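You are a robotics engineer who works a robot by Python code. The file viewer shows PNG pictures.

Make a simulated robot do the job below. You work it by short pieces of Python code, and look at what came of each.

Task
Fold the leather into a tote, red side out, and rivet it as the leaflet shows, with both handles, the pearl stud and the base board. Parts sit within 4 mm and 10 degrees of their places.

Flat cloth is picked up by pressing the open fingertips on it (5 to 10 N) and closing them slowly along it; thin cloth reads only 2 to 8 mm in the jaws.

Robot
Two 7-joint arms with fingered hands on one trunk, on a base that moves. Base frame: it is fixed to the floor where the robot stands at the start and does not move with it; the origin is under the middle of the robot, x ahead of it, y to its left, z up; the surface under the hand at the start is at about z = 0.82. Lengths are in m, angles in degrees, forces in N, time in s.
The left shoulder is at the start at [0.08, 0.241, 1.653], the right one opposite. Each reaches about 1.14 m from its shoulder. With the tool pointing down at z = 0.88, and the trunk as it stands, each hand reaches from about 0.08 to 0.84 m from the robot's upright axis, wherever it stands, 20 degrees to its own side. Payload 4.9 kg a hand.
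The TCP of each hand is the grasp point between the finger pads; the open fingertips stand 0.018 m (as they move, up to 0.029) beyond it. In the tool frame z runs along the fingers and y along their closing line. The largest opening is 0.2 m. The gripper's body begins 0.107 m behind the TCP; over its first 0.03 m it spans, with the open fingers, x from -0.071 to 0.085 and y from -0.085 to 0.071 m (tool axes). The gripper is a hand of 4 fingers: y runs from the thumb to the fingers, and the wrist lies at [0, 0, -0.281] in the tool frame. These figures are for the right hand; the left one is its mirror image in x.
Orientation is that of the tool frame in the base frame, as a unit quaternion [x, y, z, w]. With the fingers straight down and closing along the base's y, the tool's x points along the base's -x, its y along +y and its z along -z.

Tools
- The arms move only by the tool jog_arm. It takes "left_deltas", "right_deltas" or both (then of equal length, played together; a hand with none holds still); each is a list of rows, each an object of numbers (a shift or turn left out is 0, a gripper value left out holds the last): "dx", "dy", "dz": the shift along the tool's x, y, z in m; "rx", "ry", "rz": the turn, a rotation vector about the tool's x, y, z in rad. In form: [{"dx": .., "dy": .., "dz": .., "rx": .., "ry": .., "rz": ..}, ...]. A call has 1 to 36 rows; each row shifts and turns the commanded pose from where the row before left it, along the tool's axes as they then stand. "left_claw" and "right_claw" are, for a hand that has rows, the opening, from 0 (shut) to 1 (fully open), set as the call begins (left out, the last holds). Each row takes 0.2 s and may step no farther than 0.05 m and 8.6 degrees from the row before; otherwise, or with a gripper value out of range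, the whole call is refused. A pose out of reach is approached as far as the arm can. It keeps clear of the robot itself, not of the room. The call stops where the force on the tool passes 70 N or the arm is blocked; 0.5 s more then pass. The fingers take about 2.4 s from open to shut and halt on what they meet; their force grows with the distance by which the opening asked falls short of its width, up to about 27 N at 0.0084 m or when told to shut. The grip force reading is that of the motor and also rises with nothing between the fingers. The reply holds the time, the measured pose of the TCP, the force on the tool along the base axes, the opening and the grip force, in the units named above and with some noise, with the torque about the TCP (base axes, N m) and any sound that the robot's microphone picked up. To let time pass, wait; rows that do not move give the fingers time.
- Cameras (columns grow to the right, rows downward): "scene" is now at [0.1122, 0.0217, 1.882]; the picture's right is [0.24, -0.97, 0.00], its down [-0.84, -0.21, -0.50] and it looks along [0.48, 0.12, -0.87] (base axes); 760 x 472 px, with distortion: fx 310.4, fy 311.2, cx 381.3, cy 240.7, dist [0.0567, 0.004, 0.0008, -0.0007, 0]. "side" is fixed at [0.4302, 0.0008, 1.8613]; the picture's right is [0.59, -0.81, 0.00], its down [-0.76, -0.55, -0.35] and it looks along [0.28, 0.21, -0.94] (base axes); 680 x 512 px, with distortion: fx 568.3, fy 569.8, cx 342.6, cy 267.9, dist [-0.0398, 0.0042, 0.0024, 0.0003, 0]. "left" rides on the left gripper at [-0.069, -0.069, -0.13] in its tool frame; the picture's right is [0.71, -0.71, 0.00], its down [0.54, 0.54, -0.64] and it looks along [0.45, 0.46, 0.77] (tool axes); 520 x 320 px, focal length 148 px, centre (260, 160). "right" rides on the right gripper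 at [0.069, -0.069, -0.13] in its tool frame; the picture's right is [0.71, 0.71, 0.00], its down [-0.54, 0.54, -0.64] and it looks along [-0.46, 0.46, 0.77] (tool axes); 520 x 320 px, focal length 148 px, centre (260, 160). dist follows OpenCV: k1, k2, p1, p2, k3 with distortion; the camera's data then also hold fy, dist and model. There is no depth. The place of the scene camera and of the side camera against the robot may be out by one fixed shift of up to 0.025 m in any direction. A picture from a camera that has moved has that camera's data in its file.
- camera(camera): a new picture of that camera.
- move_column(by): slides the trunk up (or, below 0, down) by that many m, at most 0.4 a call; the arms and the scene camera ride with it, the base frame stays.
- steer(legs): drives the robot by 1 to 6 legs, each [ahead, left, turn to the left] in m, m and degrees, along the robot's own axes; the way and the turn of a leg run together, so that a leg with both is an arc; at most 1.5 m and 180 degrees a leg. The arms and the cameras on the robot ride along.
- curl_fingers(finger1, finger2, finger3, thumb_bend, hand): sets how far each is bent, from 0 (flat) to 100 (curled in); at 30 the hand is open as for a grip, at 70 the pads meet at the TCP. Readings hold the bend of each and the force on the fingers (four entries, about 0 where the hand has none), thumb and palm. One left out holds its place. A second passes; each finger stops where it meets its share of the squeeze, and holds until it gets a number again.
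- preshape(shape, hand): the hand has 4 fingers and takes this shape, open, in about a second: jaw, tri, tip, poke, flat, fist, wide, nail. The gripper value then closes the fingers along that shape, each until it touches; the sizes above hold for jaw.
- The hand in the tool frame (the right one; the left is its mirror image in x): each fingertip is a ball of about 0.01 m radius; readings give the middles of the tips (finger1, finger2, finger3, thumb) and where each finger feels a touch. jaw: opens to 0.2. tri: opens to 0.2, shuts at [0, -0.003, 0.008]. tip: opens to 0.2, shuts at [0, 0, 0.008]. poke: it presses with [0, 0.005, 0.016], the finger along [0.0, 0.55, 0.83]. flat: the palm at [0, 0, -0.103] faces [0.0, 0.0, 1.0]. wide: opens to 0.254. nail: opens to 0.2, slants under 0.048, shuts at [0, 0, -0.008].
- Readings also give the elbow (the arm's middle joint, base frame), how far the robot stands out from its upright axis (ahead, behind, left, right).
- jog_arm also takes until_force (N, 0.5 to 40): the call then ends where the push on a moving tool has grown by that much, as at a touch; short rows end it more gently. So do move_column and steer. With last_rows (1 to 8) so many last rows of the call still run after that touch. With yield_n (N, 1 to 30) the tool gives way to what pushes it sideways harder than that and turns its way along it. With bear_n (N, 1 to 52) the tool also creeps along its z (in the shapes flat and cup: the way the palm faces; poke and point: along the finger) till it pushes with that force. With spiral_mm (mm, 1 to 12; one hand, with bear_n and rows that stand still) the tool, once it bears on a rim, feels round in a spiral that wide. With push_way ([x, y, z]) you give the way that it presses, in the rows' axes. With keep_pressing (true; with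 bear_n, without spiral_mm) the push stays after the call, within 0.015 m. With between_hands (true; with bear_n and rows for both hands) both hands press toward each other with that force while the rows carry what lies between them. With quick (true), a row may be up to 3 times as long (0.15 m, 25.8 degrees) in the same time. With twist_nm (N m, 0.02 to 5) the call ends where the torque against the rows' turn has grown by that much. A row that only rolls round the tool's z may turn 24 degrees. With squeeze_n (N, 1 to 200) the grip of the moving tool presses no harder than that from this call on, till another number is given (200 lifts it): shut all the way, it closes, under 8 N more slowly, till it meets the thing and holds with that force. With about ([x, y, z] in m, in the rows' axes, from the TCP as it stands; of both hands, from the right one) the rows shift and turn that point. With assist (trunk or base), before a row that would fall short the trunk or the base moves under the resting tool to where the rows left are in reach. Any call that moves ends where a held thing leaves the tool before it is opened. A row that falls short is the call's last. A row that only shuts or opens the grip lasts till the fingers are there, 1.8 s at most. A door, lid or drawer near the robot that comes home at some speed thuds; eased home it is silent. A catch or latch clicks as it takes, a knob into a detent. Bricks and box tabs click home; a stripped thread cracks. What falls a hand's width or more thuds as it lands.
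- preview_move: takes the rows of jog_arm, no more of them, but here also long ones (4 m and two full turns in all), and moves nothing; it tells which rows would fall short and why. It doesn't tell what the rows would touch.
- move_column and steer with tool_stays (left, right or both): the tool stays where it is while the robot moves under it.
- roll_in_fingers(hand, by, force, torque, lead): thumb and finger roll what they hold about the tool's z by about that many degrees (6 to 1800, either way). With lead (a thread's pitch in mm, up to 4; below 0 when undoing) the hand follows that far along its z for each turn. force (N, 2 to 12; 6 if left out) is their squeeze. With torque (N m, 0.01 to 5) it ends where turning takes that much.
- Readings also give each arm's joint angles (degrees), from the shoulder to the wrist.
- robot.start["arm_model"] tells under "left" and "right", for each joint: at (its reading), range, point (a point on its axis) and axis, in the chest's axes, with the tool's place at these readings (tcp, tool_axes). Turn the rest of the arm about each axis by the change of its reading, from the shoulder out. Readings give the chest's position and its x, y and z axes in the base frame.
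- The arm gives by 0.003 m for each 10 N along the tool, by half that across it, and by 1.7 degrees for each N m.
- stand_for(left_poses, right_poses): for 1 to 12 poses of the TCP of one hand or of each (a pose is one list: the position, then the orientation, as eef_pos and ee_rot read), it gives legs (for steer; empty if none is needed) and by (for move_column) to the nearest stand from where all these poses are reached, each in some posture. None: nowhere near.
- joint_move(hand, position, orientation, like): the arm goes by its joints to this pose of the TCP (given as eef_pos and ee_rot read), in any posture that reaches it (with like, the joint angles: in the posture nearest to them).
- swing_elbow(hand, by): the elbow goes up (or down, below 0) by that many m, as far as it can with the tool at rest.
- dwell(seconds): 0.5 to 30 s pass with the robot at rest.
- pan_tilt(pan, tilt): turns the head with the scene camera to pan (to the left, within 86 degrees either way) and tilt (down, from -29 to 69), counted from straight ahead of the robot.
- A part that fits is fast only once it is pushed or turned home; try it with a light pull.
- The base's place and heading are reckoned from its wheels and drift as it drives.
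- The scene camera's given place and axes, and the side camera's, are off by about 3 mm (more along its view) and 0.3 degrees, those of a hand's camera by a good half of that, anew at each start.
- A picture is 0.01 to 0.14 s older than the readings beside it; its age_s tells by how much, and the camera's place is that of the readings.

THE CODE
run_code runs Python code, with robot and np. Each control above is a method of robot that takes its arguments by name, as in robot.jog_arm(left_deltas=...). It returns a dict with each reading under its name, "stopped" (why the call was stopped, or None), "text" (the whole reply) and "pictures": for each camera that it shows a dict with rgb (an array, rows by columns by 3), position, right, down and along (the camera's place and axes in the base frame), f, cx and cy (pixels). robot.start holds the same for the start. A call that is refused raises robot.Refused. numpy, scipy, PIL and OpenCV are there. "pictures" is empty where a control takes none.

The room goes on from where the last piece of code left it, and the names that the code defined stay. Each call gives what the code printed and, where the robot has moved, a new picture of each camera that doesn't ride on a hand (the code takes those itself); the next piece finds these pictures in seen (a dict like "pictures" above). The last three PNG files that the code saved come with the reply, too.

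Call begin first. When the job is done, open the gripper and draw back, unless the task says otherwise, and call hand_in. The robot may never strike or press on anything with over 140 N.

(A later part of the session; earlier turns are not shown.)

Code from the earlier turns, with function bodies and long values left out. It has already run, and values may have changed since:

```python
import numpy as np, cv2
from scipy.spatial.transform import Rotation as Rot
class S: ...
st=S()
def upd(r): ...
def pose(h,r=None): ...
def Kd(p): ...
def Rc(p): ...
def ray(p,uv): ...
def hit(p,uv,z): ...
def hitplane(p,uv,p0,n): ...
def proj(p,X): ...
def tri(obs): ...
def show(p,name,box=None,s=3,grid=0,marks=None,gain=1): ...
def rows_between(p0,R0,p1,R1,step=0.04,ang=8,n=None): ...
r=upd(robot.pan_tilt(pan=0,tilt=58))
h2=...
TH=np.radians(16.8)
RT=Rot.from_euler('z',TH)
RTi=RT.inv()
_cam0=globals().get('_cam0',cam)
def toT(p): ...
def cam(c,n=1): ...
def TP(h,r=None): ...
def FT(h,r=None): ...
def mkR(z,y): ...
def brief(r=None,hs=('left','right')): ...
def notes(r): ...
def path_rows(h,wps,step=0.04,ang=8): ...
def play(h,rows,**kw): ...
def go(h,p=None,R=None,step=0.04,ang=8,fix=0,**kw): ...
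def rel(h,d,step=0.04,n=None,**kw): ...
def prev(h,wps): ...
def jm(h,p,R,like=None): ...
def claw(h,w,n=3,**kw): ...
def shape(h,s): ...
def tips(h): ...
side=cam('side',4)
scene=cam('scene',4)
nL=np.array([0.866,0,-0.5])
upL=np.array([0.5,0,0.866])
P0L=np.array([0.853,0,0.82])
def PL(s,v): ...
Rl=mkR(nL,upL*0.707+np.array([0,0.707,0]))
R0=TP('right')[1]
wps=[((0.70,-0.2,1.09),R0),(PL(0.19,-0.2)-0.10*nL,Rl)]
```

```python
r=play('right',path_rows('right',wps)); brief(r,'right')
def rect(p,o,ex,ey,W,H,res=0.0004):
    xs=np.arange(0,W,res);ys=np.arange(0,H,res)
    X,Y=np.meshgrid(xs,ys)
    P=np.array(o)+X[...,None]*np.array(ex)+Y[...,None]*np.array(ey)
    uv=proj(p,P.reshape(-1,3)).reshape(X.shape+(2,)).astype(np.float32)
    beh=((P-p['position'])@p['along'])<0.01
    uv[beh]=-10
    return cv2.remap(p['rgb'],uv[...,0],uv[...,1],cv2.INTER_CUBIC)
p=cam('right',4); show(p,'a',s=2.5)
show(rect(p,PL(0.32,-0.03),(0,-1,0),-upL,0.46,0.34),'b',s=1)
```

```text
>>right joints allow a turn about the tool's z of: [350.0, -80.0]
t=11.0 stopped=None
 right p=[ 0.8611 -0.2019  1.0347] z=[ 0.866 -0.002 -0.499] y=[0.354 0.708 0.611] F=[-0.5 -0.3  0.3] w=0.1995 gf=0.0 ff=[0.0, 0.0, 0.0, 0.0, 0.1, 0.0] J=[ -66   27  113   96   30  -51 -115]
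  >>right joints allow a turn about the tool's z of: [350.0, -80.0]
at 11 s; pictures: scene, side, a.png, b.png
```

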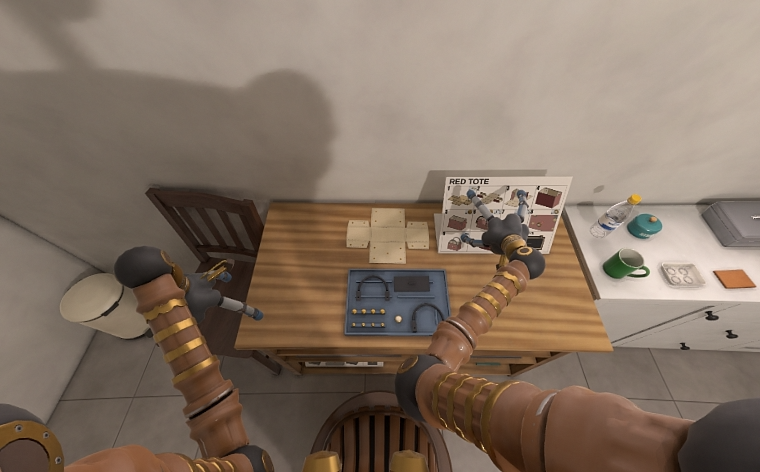

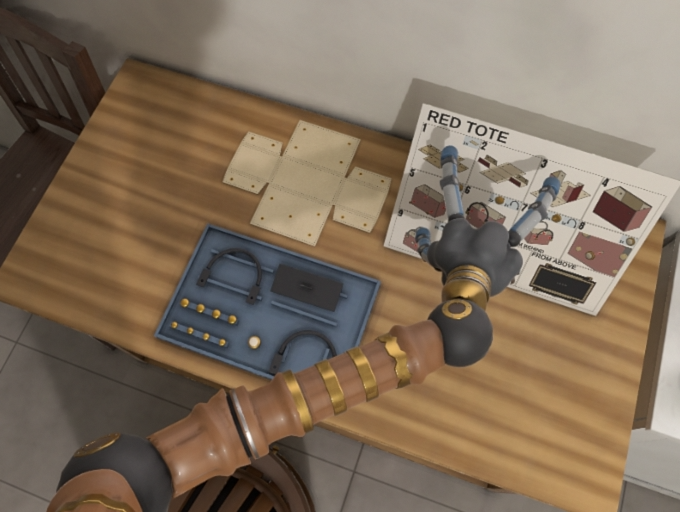

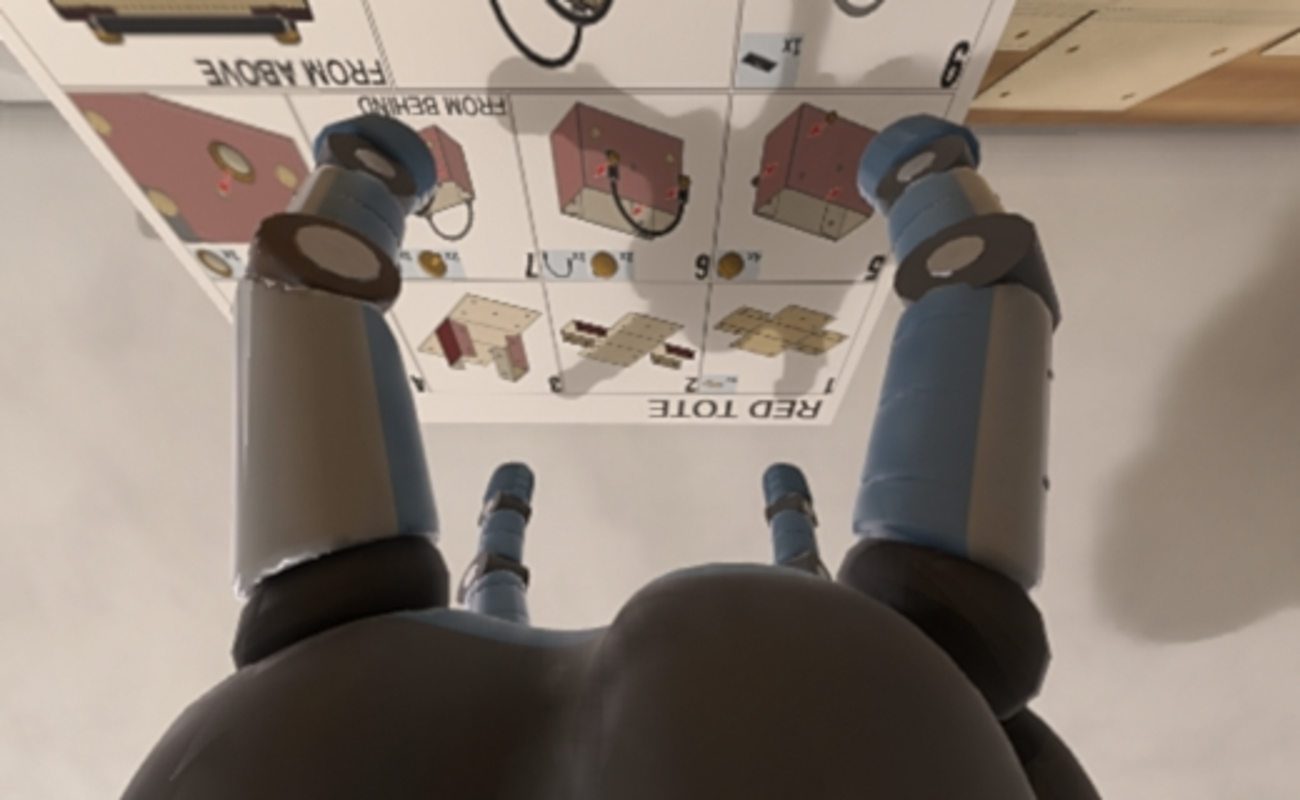

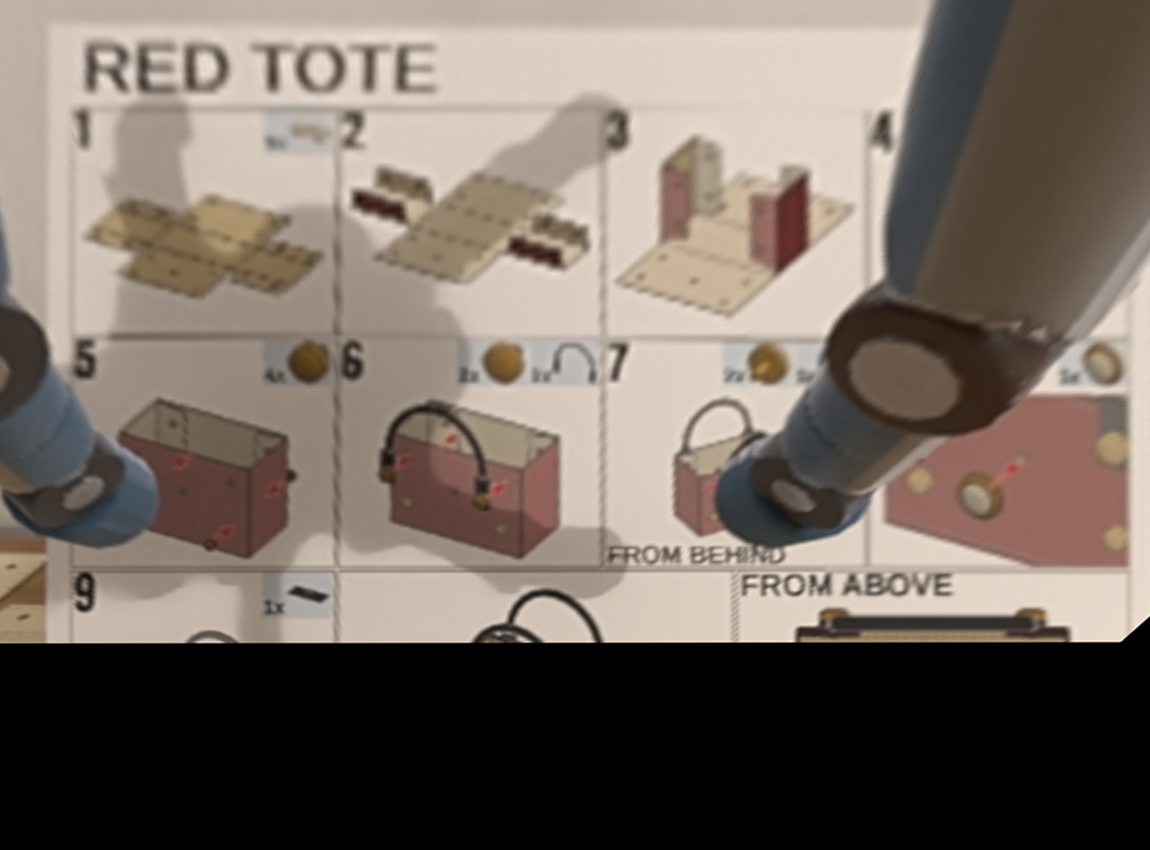

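```python
tiles={}
def panel(name,s,v,W=0.11,H=0.098):
    r=go('right',PL(s+0.085,v)-0.05*nL,Rl)
    if r['stopped']: brief(r,'right'); raise SystemExit
    p=cam('right',3)
    tiles[name]=rect(p,PL(s+H/2,v+W/2),(0,-1,0),-upL,W,H,0.00022)
panel(5,0.138,-0.11);panel(6,0.138,-0.217);panel(7,0.138,-0.323);panel(8,0.138,-0.42)
panel('top',0.047,-0.40,0.14);panel('fin',0.047,-0.25,0.14);panel(9,0.047,-0.11)
show(np.vstack([np.hstack([tiles[5],tiles[6]]),np.hstack([tiles[7],tiles[8]])]),'a',s=1.3)
show(np.hstack([tiles[9],tiles['fin'],tiles['top']]),'b',s=1)
brief(None,'right')
```

```text
>>right joints allow a turn about the tool's z of: [350.0, -110.0]
  >>right joints allow a turn about the tool's z of: [350.0, -80.0]
  >>right joints allow a turn about the tool's z of: [360.0, -70.0]
  >>right joints allow a turn about the tool's z of: [360.0, -50.0]
  >>right joints allow a turn about the tool's z of: [360.0, -40.0]
  >>right joints allow a turn about the tool's z of: [360.0, -70.0]
  >>right joints allow a turn about the tool's z of: [230.0, -210.0]
t=20.0 stopped=None
 right p=[ 0.8772 -0.1074  0.9589] z=[ 0.868  0.004 -0.497] y=[0.349 0.707 0.615] F=[-0.5 -0.   0.6] w=0.1995 gf=0.0 ff=[0.1, 0.0, 0.0, 0.1, 0.0, 0.0] J=[-46  -4  47  84   7 -21 -49]
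  >>right joints allow a turn about the tool's z of: [230.0, -210.0]
at 20 s; pictures: scene, side, a.png, b.png
```

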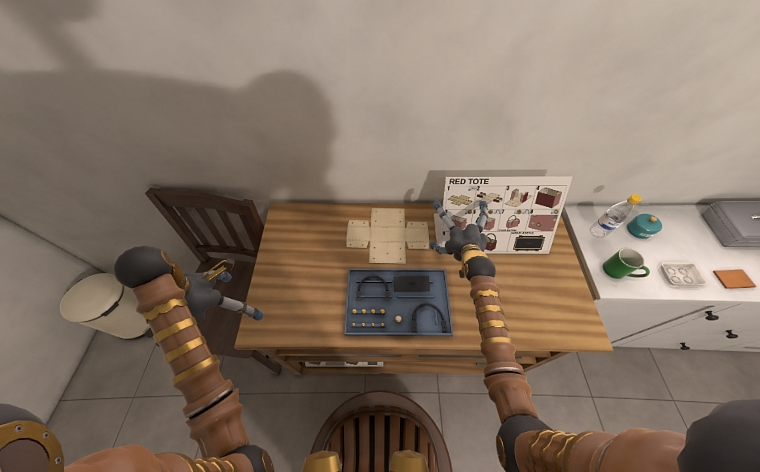

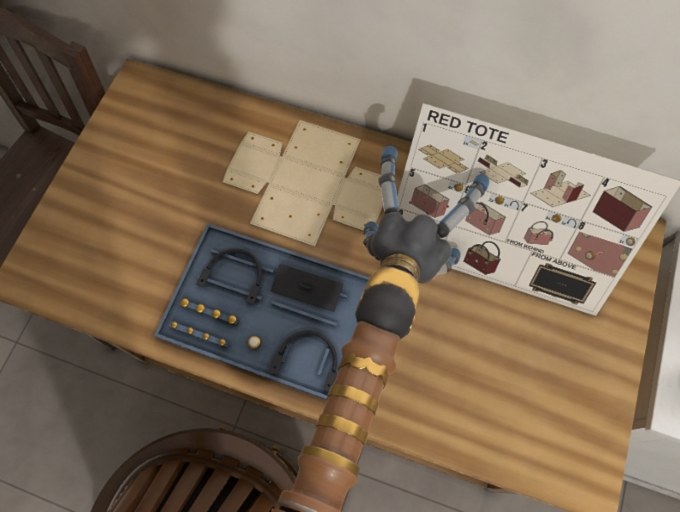

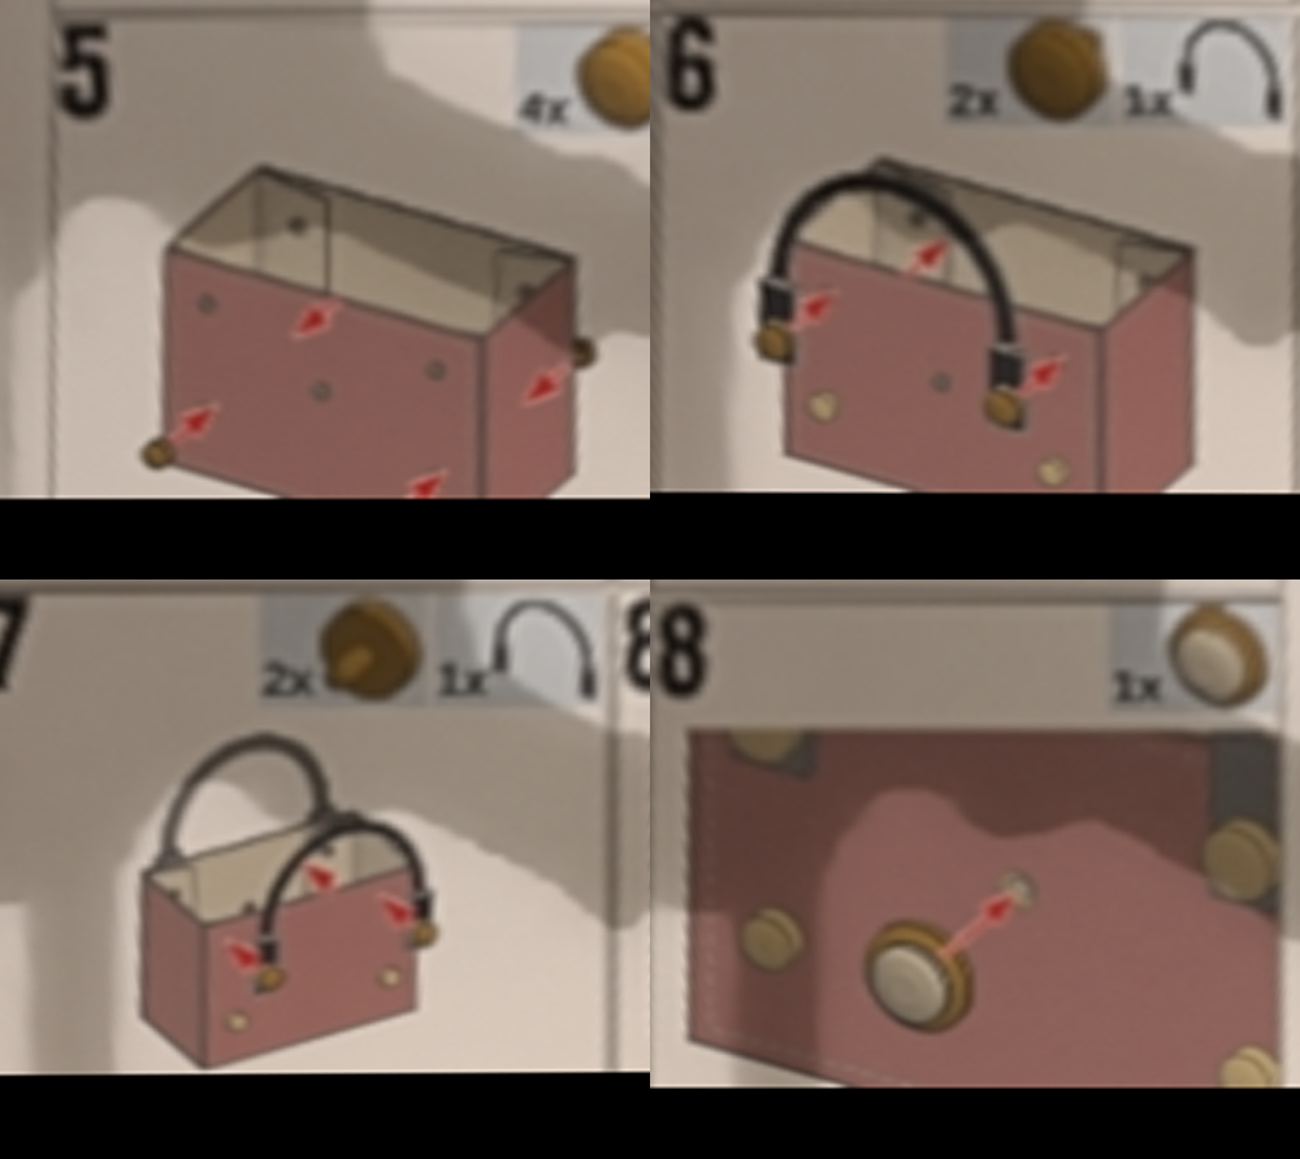

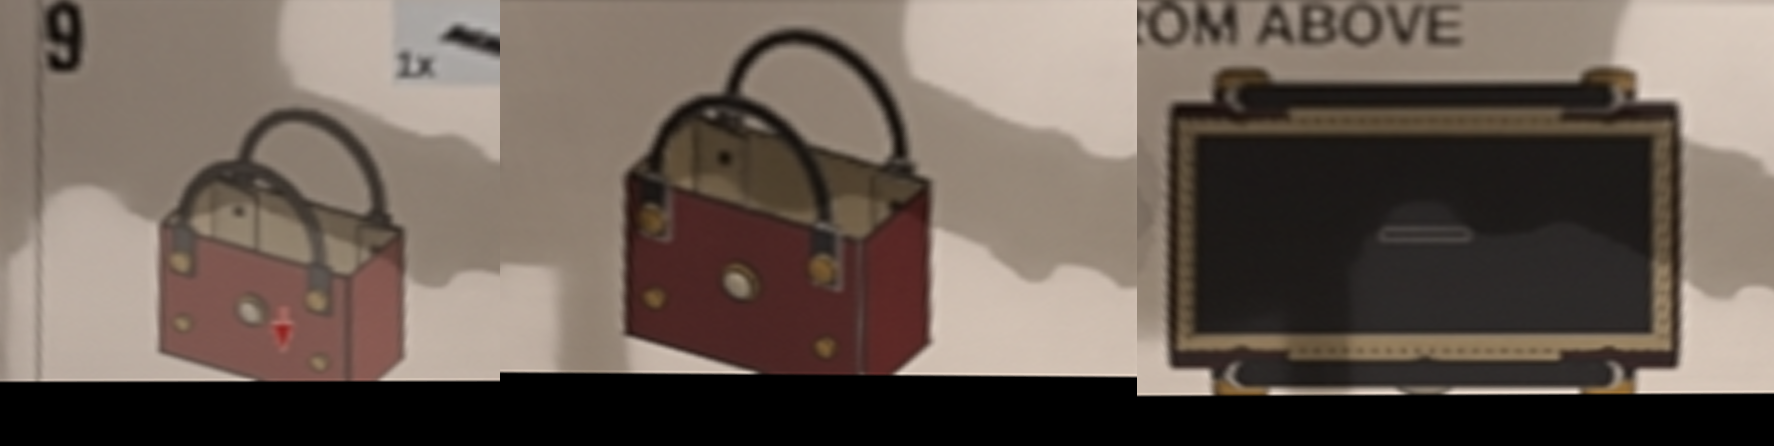

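```python
def notes(r):
    known=('t:','left_','right_','trunk travel','robot x','stands out','chest ','head pan','right joints allow','left joints allow')
    for l in r['text'].split('\n'):
        if l.strip() and not l.startswith(known): print('  >>'+l)
def Rd(yaw,tilt=0,taz=0):
    # tool down, y axis at yaw from +v; then leaned so that z swings by tilt toward azimuth taz
    R=mkR((0,0,-1),(-np.sin(np.radians(yaw)),np.cos(np.radians(yaw)),0))
    a=np.radians(taz); ax=np.cross([0,0,-1],[np.cos(a),np.sin(a),0])
    return Rot.from_rotvec(ax*np.radians(tilt))*R
side=cam('side',4)
print('small',hit(side,[(173.5,324),(189.5,330),(205.5,336),(221.5,341.5)],0.84))
print('large',hit(side,[(184,302),(200,307.5),(215.5,313),(231.5,318.7)],0.84))
print('pearl',hit(side,[(253.7,341.5)],0.84))
r=play('right',path_rows('right',[((0.78,-0.10,1.03),Rl),((0.70,0.0,1.0),Rd(-45)),((0.66,0.19,0.91),Rd(-45))]))
brief(r,'right')
pA=cam('right',4); show(pA,'a',(100,0,420,220),4,grid=20)
```

```text
small [[0.5623 0.2625 0.84  ]
 [0.5619 0.2295 0.84  ]
 [0.5615 0.1969 0.84  ]
 [0.562  0.1649 0.84  ]]
large [[0.6075 0.2621 0.84  ]
 [0.6078 0.2291 0.84  ]
 [0.6078 0.1972 0.84  ]
 [0.6077 0.1646 0.84  ]]
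pearl [[0.5818 0.1091 0.84  ]]
t=24.8 stopped=None
 right p=[0.6585 0.1867 0.9077] z=[-0.001 -0.002 -1.   ] y=[ 0.708  0.707 -0.002] F=[ 0.6 -0.3 -0.6] w=0.1995 gf=0.0 ff=[0.1, 0.1, 0.1, 0.1, 0.0, 0.0] J=[-54   8  28  85  -4 -92 -18]
  >>right joints allow a turn about the tool's z of: [190.0, -150.0]
at 25 s; pictures: scene, side, a.png
```

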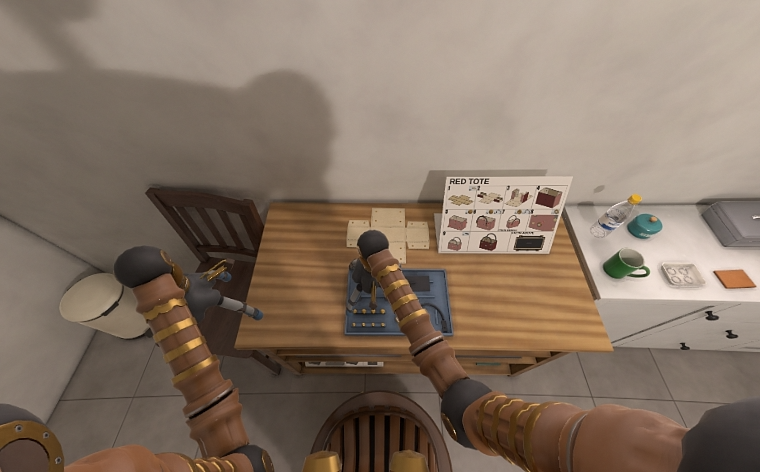

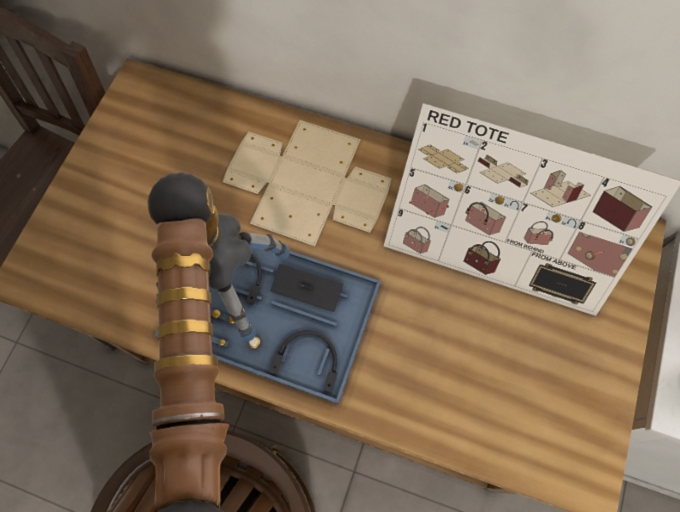

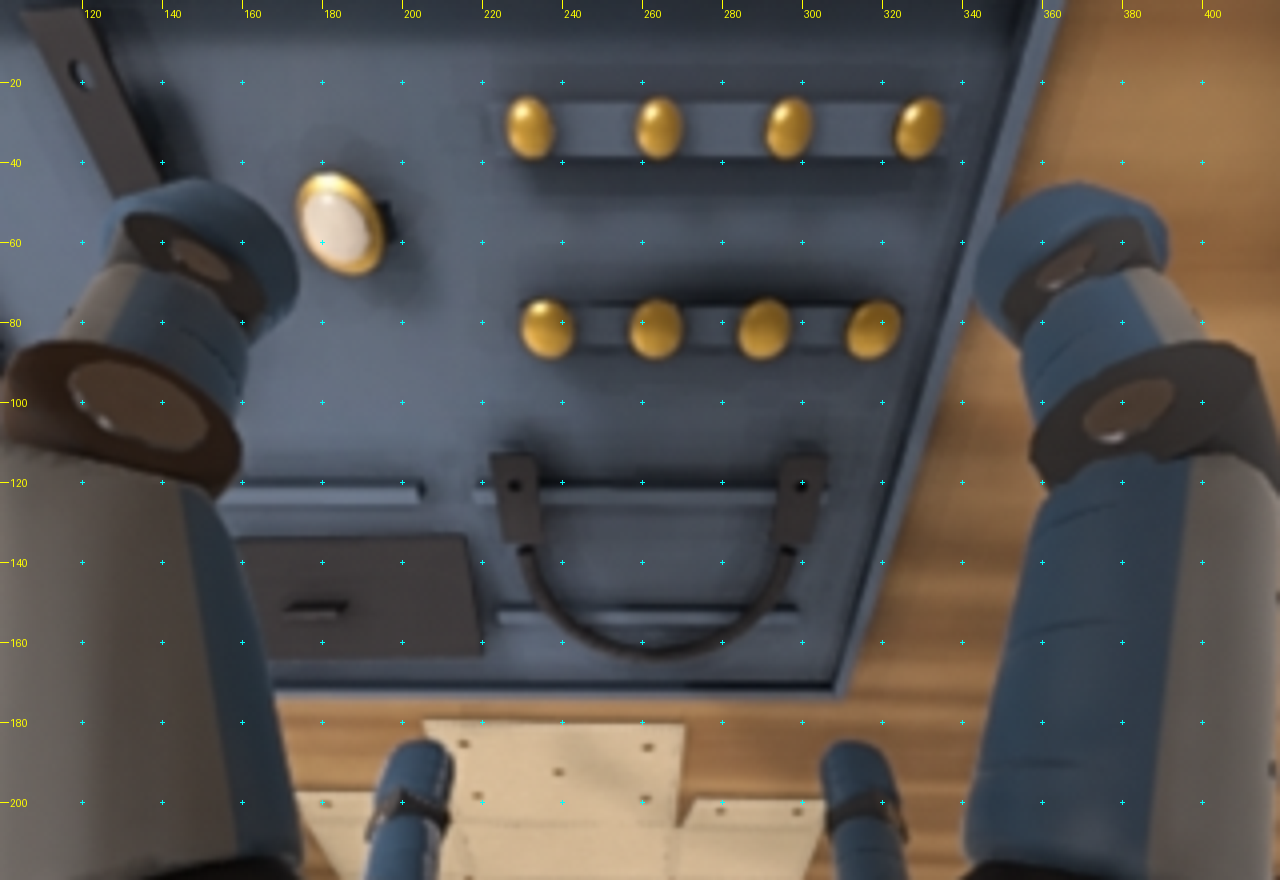

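```python
exec(open('h2.py').read().split('def notes')[0].split('def brief')[0])
def brief(r=None,hs=('left','right')):
    r=r or st.r
    if isinstance(hs,str): hs=(hs,)
    out='t=%.1f stopped=%s'%(r.get('t',-1),r.get('stopped'))
    for h in hs:
        p,R=TP(h,r);M=R.as_matrix()
        out+='\n %s p=%s z=%s y=%s F=%s w=%.4f gf=%.1f ff=%s J=%s'%(h,p,M[:,2].round(3),M[:,1].round(3),FT(h,r).round(1),r[h+'_gripper_width'],r[h+'_gripper_force'],r.get(h+'_finger forces'),np.round(r.get(h+'_joint angles')).astype(int))
    print(out)
V={'A':pA}
go('right',(0.55,0.17,0.90),Rd(-45)); V['B']=cam('right',4)
go('right',(0.66,0.04,0.90),Rd(-45)); V['C']=cam('right',4)
go('right',(0.56,0.04,0.90),Rd(-45)); V['D']=cam('right',4)
brief(None,'right')
show(V['B'],'a',(140,60,380,220),5,grid=20);show(V['C'],'b',(120,0,400,200),4.5,grid=20);show(V['D'],'c',(140,60,380,220),5,grid=20)
```

```text
t=28.9 stopped=None
 right p=[0.5622 0.0421 0.8981] z=[ 0.007  0.003 -1.   ] y=[0.706 0.708 0.007] F=[-0.4 -0.3 -0.1] w=0.1995 gf=0.0 ff=[0.0, 0.0, 0.0, 0.1, 0.0, 0.0] J=[-54 -14  28 104   6 -91 -18]
at 29 s; pictures: scene, side, a.png, b.png, c.png
```

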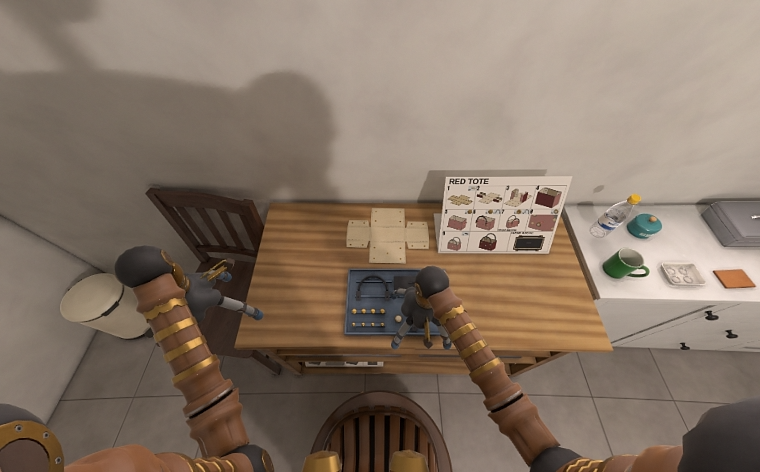

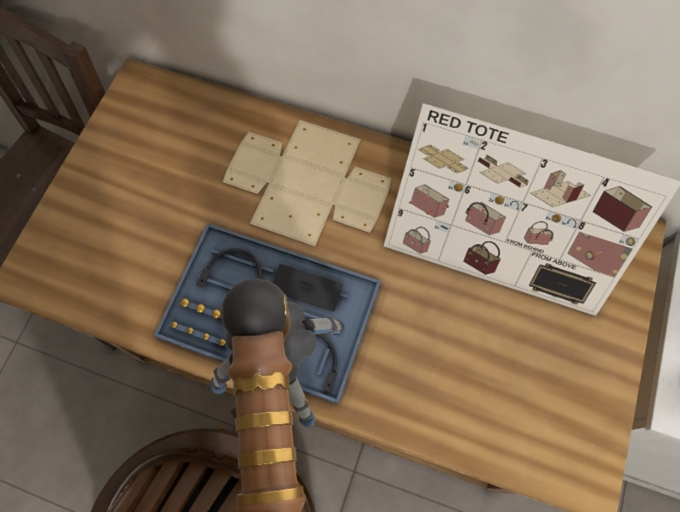

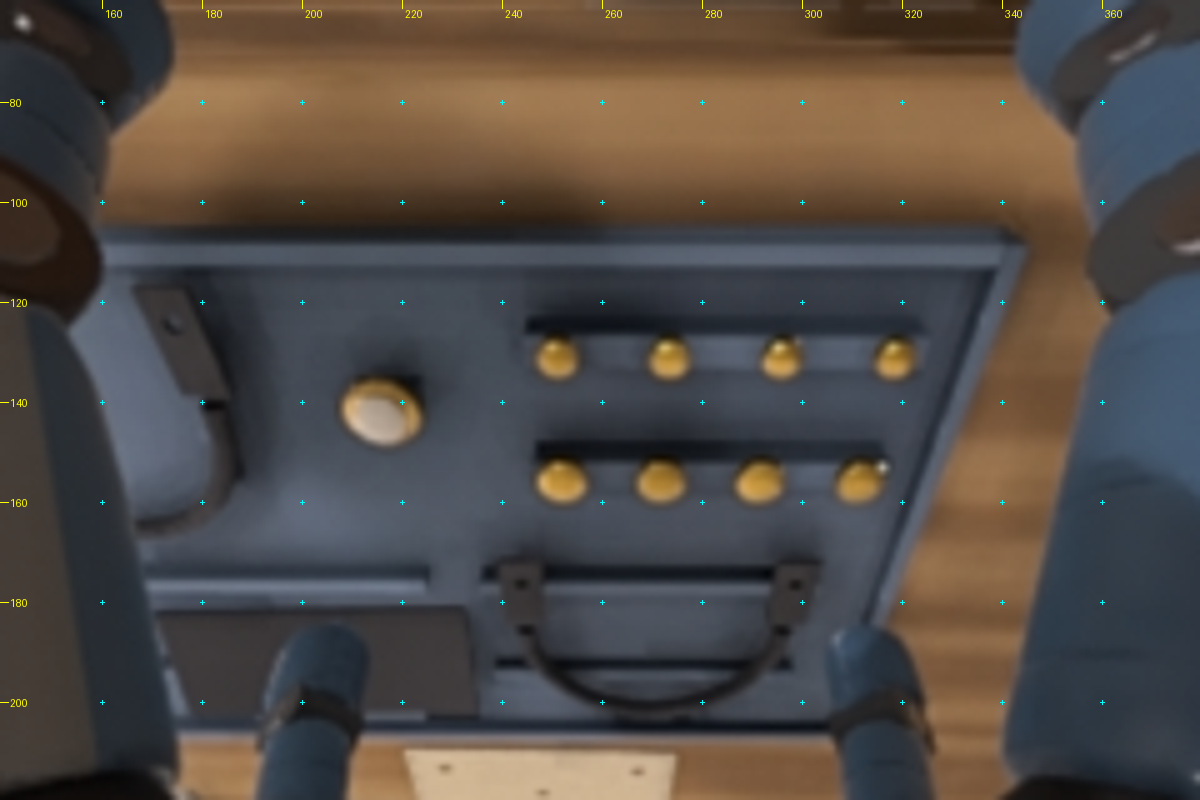

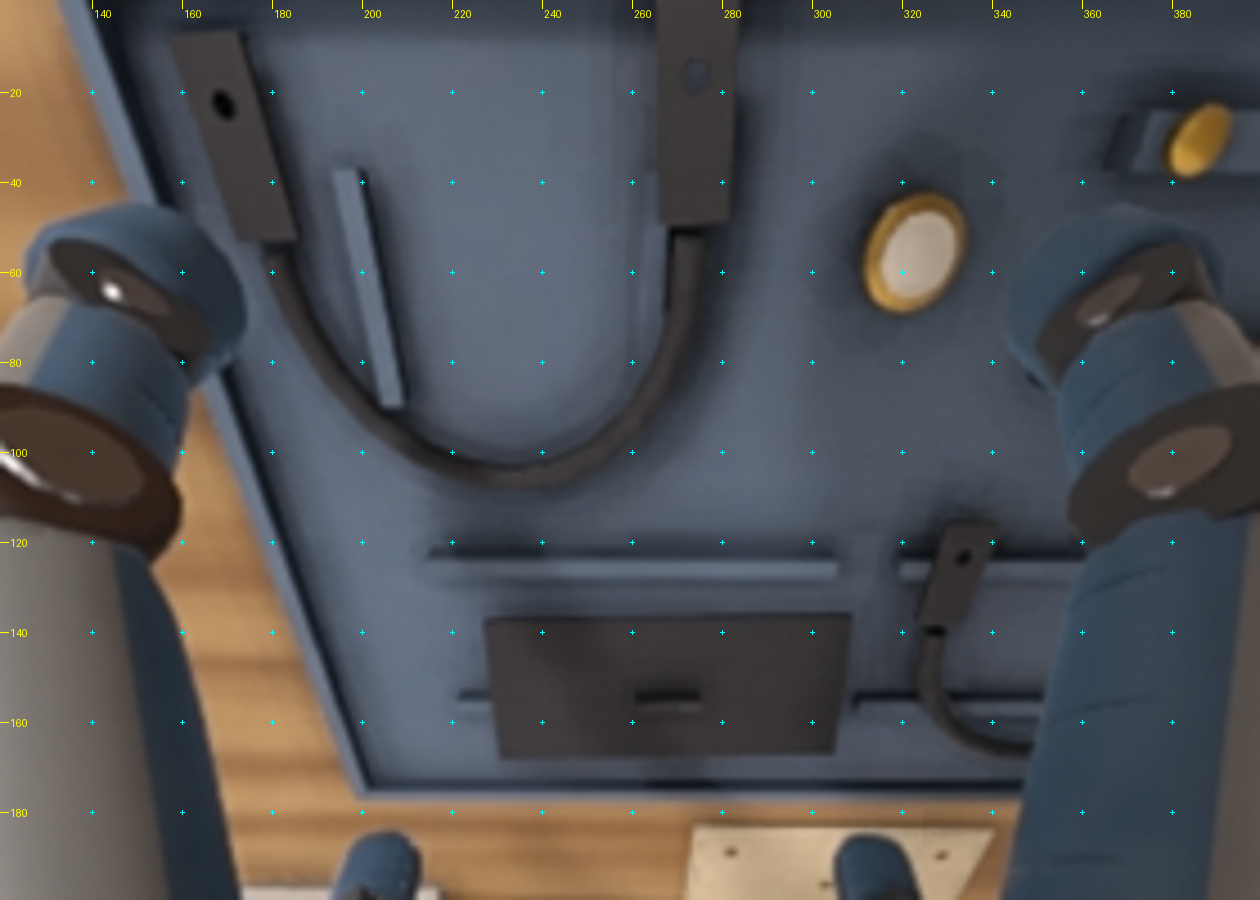

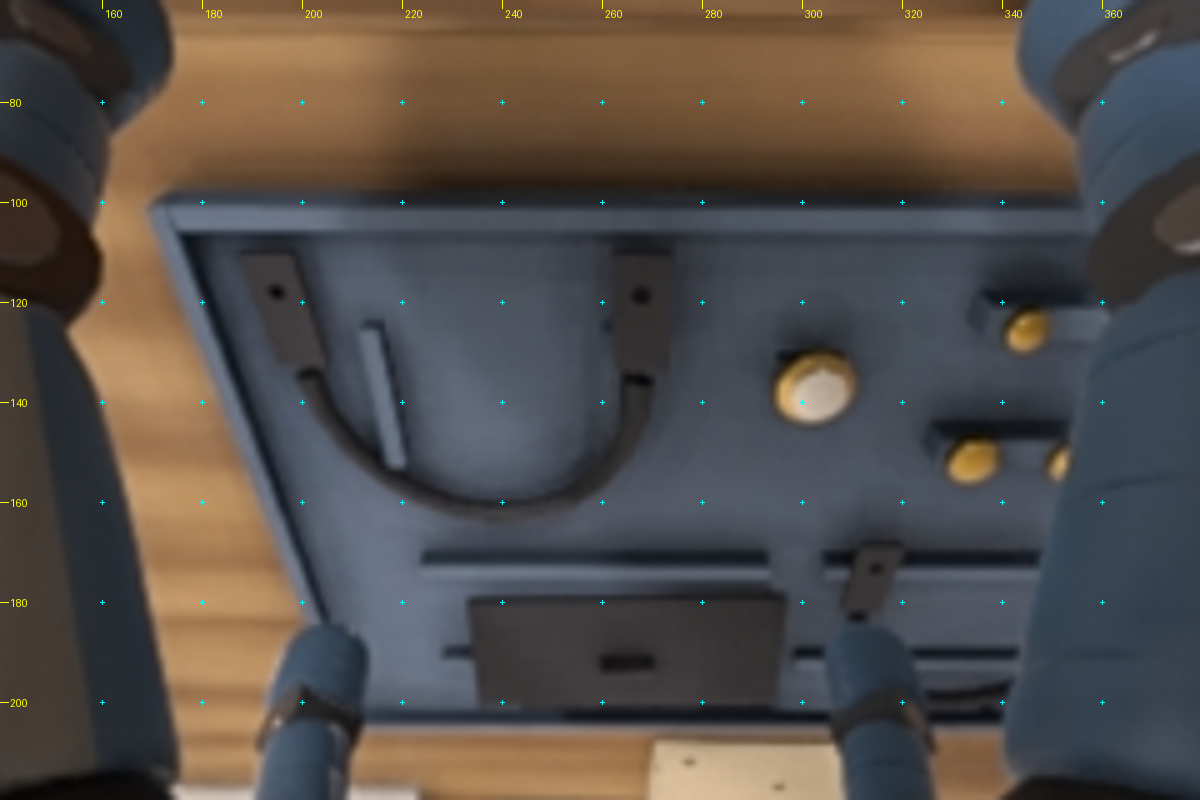

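```python
def px(box,s,xy): return (box[0]+xy[0]/s-0.5, box[1]+xy[1]/s-0.5)
bA=((100,0),4);bB=((140,60),5);bC=((120,0),4.5);bD=((140,60),5)
B={'A':bA,'B':bB,'C':bC,'D':bD}
def T(name,**o):
    X,e=tri([(V[k],np.array(px(*B[k],xy))) for k,xy in o.items()]); print(name,X,np.round(e,2)); return X
T('s1',A=(919,128),B=(895,358));T('s2',A=(789,128),B=(781,358));T('s3',A=(659,128),B=(669,358));T('s4',A=(530,128),B=(557,358),C=(1199,140),D=(1027,330))
T('l1',A=(874,329),B=(860,481));T('l2',A=(765,329),B=(760,481));T('l3',A=(656,329),B=(660,481));T('l4',A=(548,329),B=(561,481),D=(973,461))
T('pearl',A=(340,224),B=(382,412),C=(914,252),D=(815,388))
T('h1 holeL',A=(801,486),B=(795,584));T('h1 holeR',A=(515,486),B=(521,583),C=(963,558),D=(876,568))
T('h1 top',A=(657,653),B=(655,707))
T('h1 jointR',A=(526,546),B=(526,627),C=(935,627),D=(857,613))
T('h2 holeL',C=(694,77),D=(641,295),B=(173,323),A=(81,75));T('h2 holeR',C=(224,105),D=(277,292))
T('h2 top',C=(515,476),D=(497,511))
T('h2 jointL',C=(686,224),D=(639,372),B=(212,398));T('h2 jointR',C=(276,242),D=(309,366))
T('board nl',C=(852,613),D=(786,597),A=(466,536),B=(470,606));T('board nr',C=(485,619),D=(468,598))
T('board fl',C=(835,753),D=(778,707),A=(484,655),B=(478,716));T('board fr',C=(498,759),D=(478,707))
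T('tab top',C=(668,708),D=(628,671),A=(314,613))
T('tab base',C=(668,691),D=(627,655),A=(318,603))
T('tray corner nr top',D=(150,207),)  if 0 else None
T('tray fl',A=(843,700),B=(848,741)) if 0 else None
T('rail near board L',C=(836,569),D=(769,571),A=(418,496),B=(428,586))
T('leather c1',A=(424,721),B=(405,751),C=(694,827),D=(651,742))
T('leather hole',A=(463,744),B=(445,768),C=(731,852),D=(689,762))
```

```text
s1 [0.5569 0.2543 0.8423] [0.31 0.21]
s2 [0.5569 0.222  0.8423] [0.33 0.24]
s3 [0.5568 0.19   0.8424] [0.07 0.06]
s4 [0.5578 0.1581 0.8428] [1.4  0.77 1.03 1.11]
l1 [0.6022 0.2547 0.8415] [0.26 0.18]
l2 [0.6021 0.2223 0.8415] [0.2  0.15]
l3 [0.6021 0.1898 0.8415] [0.14 0.11]
l4 [0.6024 0.1576 0.8427] [0.61 0.58 1.  ]
pearl [0.5773 0.1039 0.8409] [1.18 0.79 0.91 0.97]
h1 holeL [0.6537 0.2426 0.8384] [0.05 0.03]
h1 holeR [0.6542 0.1405 0.8391] [0.6  0.64 0.72 0.54]
h1 top [0.7335 0.1932 0.8377] [0.49 0.4 ]
h1 jointR [0.6805 0.1403 0.8373] [0.78 0.28 0.33 0.65]
h2 holeL [0.5482 0.0517 0.8411] [1.39 1.26 1.06 1.98]
h2 holeR [ 0.553  -0.049   0.8329] [0.31 0.18]
h2 top [0.6316 0.0053 0.8354] [0.18 0.11]
h2 jointL [0.5738 0.052  0.8379] [0.88 0.93 0.62]
h2 jointR [ 0.5771 -0.0466  0.8316] [0.32 0.2 ]
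board nl [0.6816 0.1154 0.8267] [0.22 1.11 0.69 1.04]
board nr [ 0.6829 -0.0115  0.8289] [0.13 0.08]
board fl [0.7319 0.1162 0.8437] [0.39 0.91 0.98 0.25]
board fr [ 0.7344 -0.0111  0.8442] [0.07 0.04]
tab top [0.7071 0.0519 0.8458] [0.81 0.1  0.92]
tab base [0.7052 0.0518 0.8397] [0.37 0.13 0.27]
rail near board L [0.6601 0.1036 0.835 ] [0.64 0.52 0.74 0.7 ]
leather c1 [0.7994 0.0677 0.8199] [0.47 0.25 0.5  0.52]
leather hole [0.8146 0.0868 0.8221] [0.26 0.63 0.41 0.31]
at 29 s; pictures: none, as the robot has not moved
```

```python
go('left',(0.62,0.50,1.06),Rd(0))
go('right',(0.70,0.10,0.95),Rd(-45))
r=upd(robot.move_column(by=-0.1,tool_stays='right')); notes(r)
go('right',(0.92,0.14,0.89),Rd(-45)); V['E']=cam('right',4); brief(None)
go('right',(0.84,0.14,0.89),Rd(-45)); V['F']=cam('right',4)
go('right',(0.95,0.25,0.89),Rd(-45)); V['G']=cam('right',4); brief(None,'right')
show(V['E'],'a',(100,0,420,220),4,grid=20);show(V['F'],'b',(140,60,380,220),5,grid=20);show(V['G'],'c',(100,0,420,220),4,grid=20)
```

```text
t=36.2 stopped=None
 left p=[0.6235 0.5023 0.9601] z=[ 0.     0.002 -1.   ] y=[0.002 1.    0.002] F=[0.3 1.1 0.1] w=0.1998 gf=0.1 ff=[0.0, 0.0, 0.0, 0.0, 0.0, 0.0] J=[  18   -2   -6  117    0 -115   77]
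 right p=[0.9196 0.1412 0.8886] z=[-0.003  0.002 -1.   ] y=[ 0.705  0.709 -0.001] F=[-0.  -0.5 -1. ] w=0.1995 gf=0.0 ff=[0.0, 0.0, 0.0, 0.0, 0.0, 0.1] J=[-28  44  29  44 -20 -84 -37]
  >>right hand out of reach, approached as far as the arm can: row 4 (row 4: the arm is stretched; short by 0.03 m and 0.0 degrees)
t=39.0 stopped=None
 right p=[0.9324 0.231  0.8913] z=[-0.001 -0.002 -1.   ] y=[ 0.706  0.708 -0.002] F=[-0.2  1.1 -0.1] w=0.1995 gf=0.1 ff=[0.0, 0.0, 0.0, 0.1, 0.1, 0.1] J=[-26  58  29  13 -26 -70 -25]
at 39 s; pictures: scene, side, a.png, b.png, c.png
```

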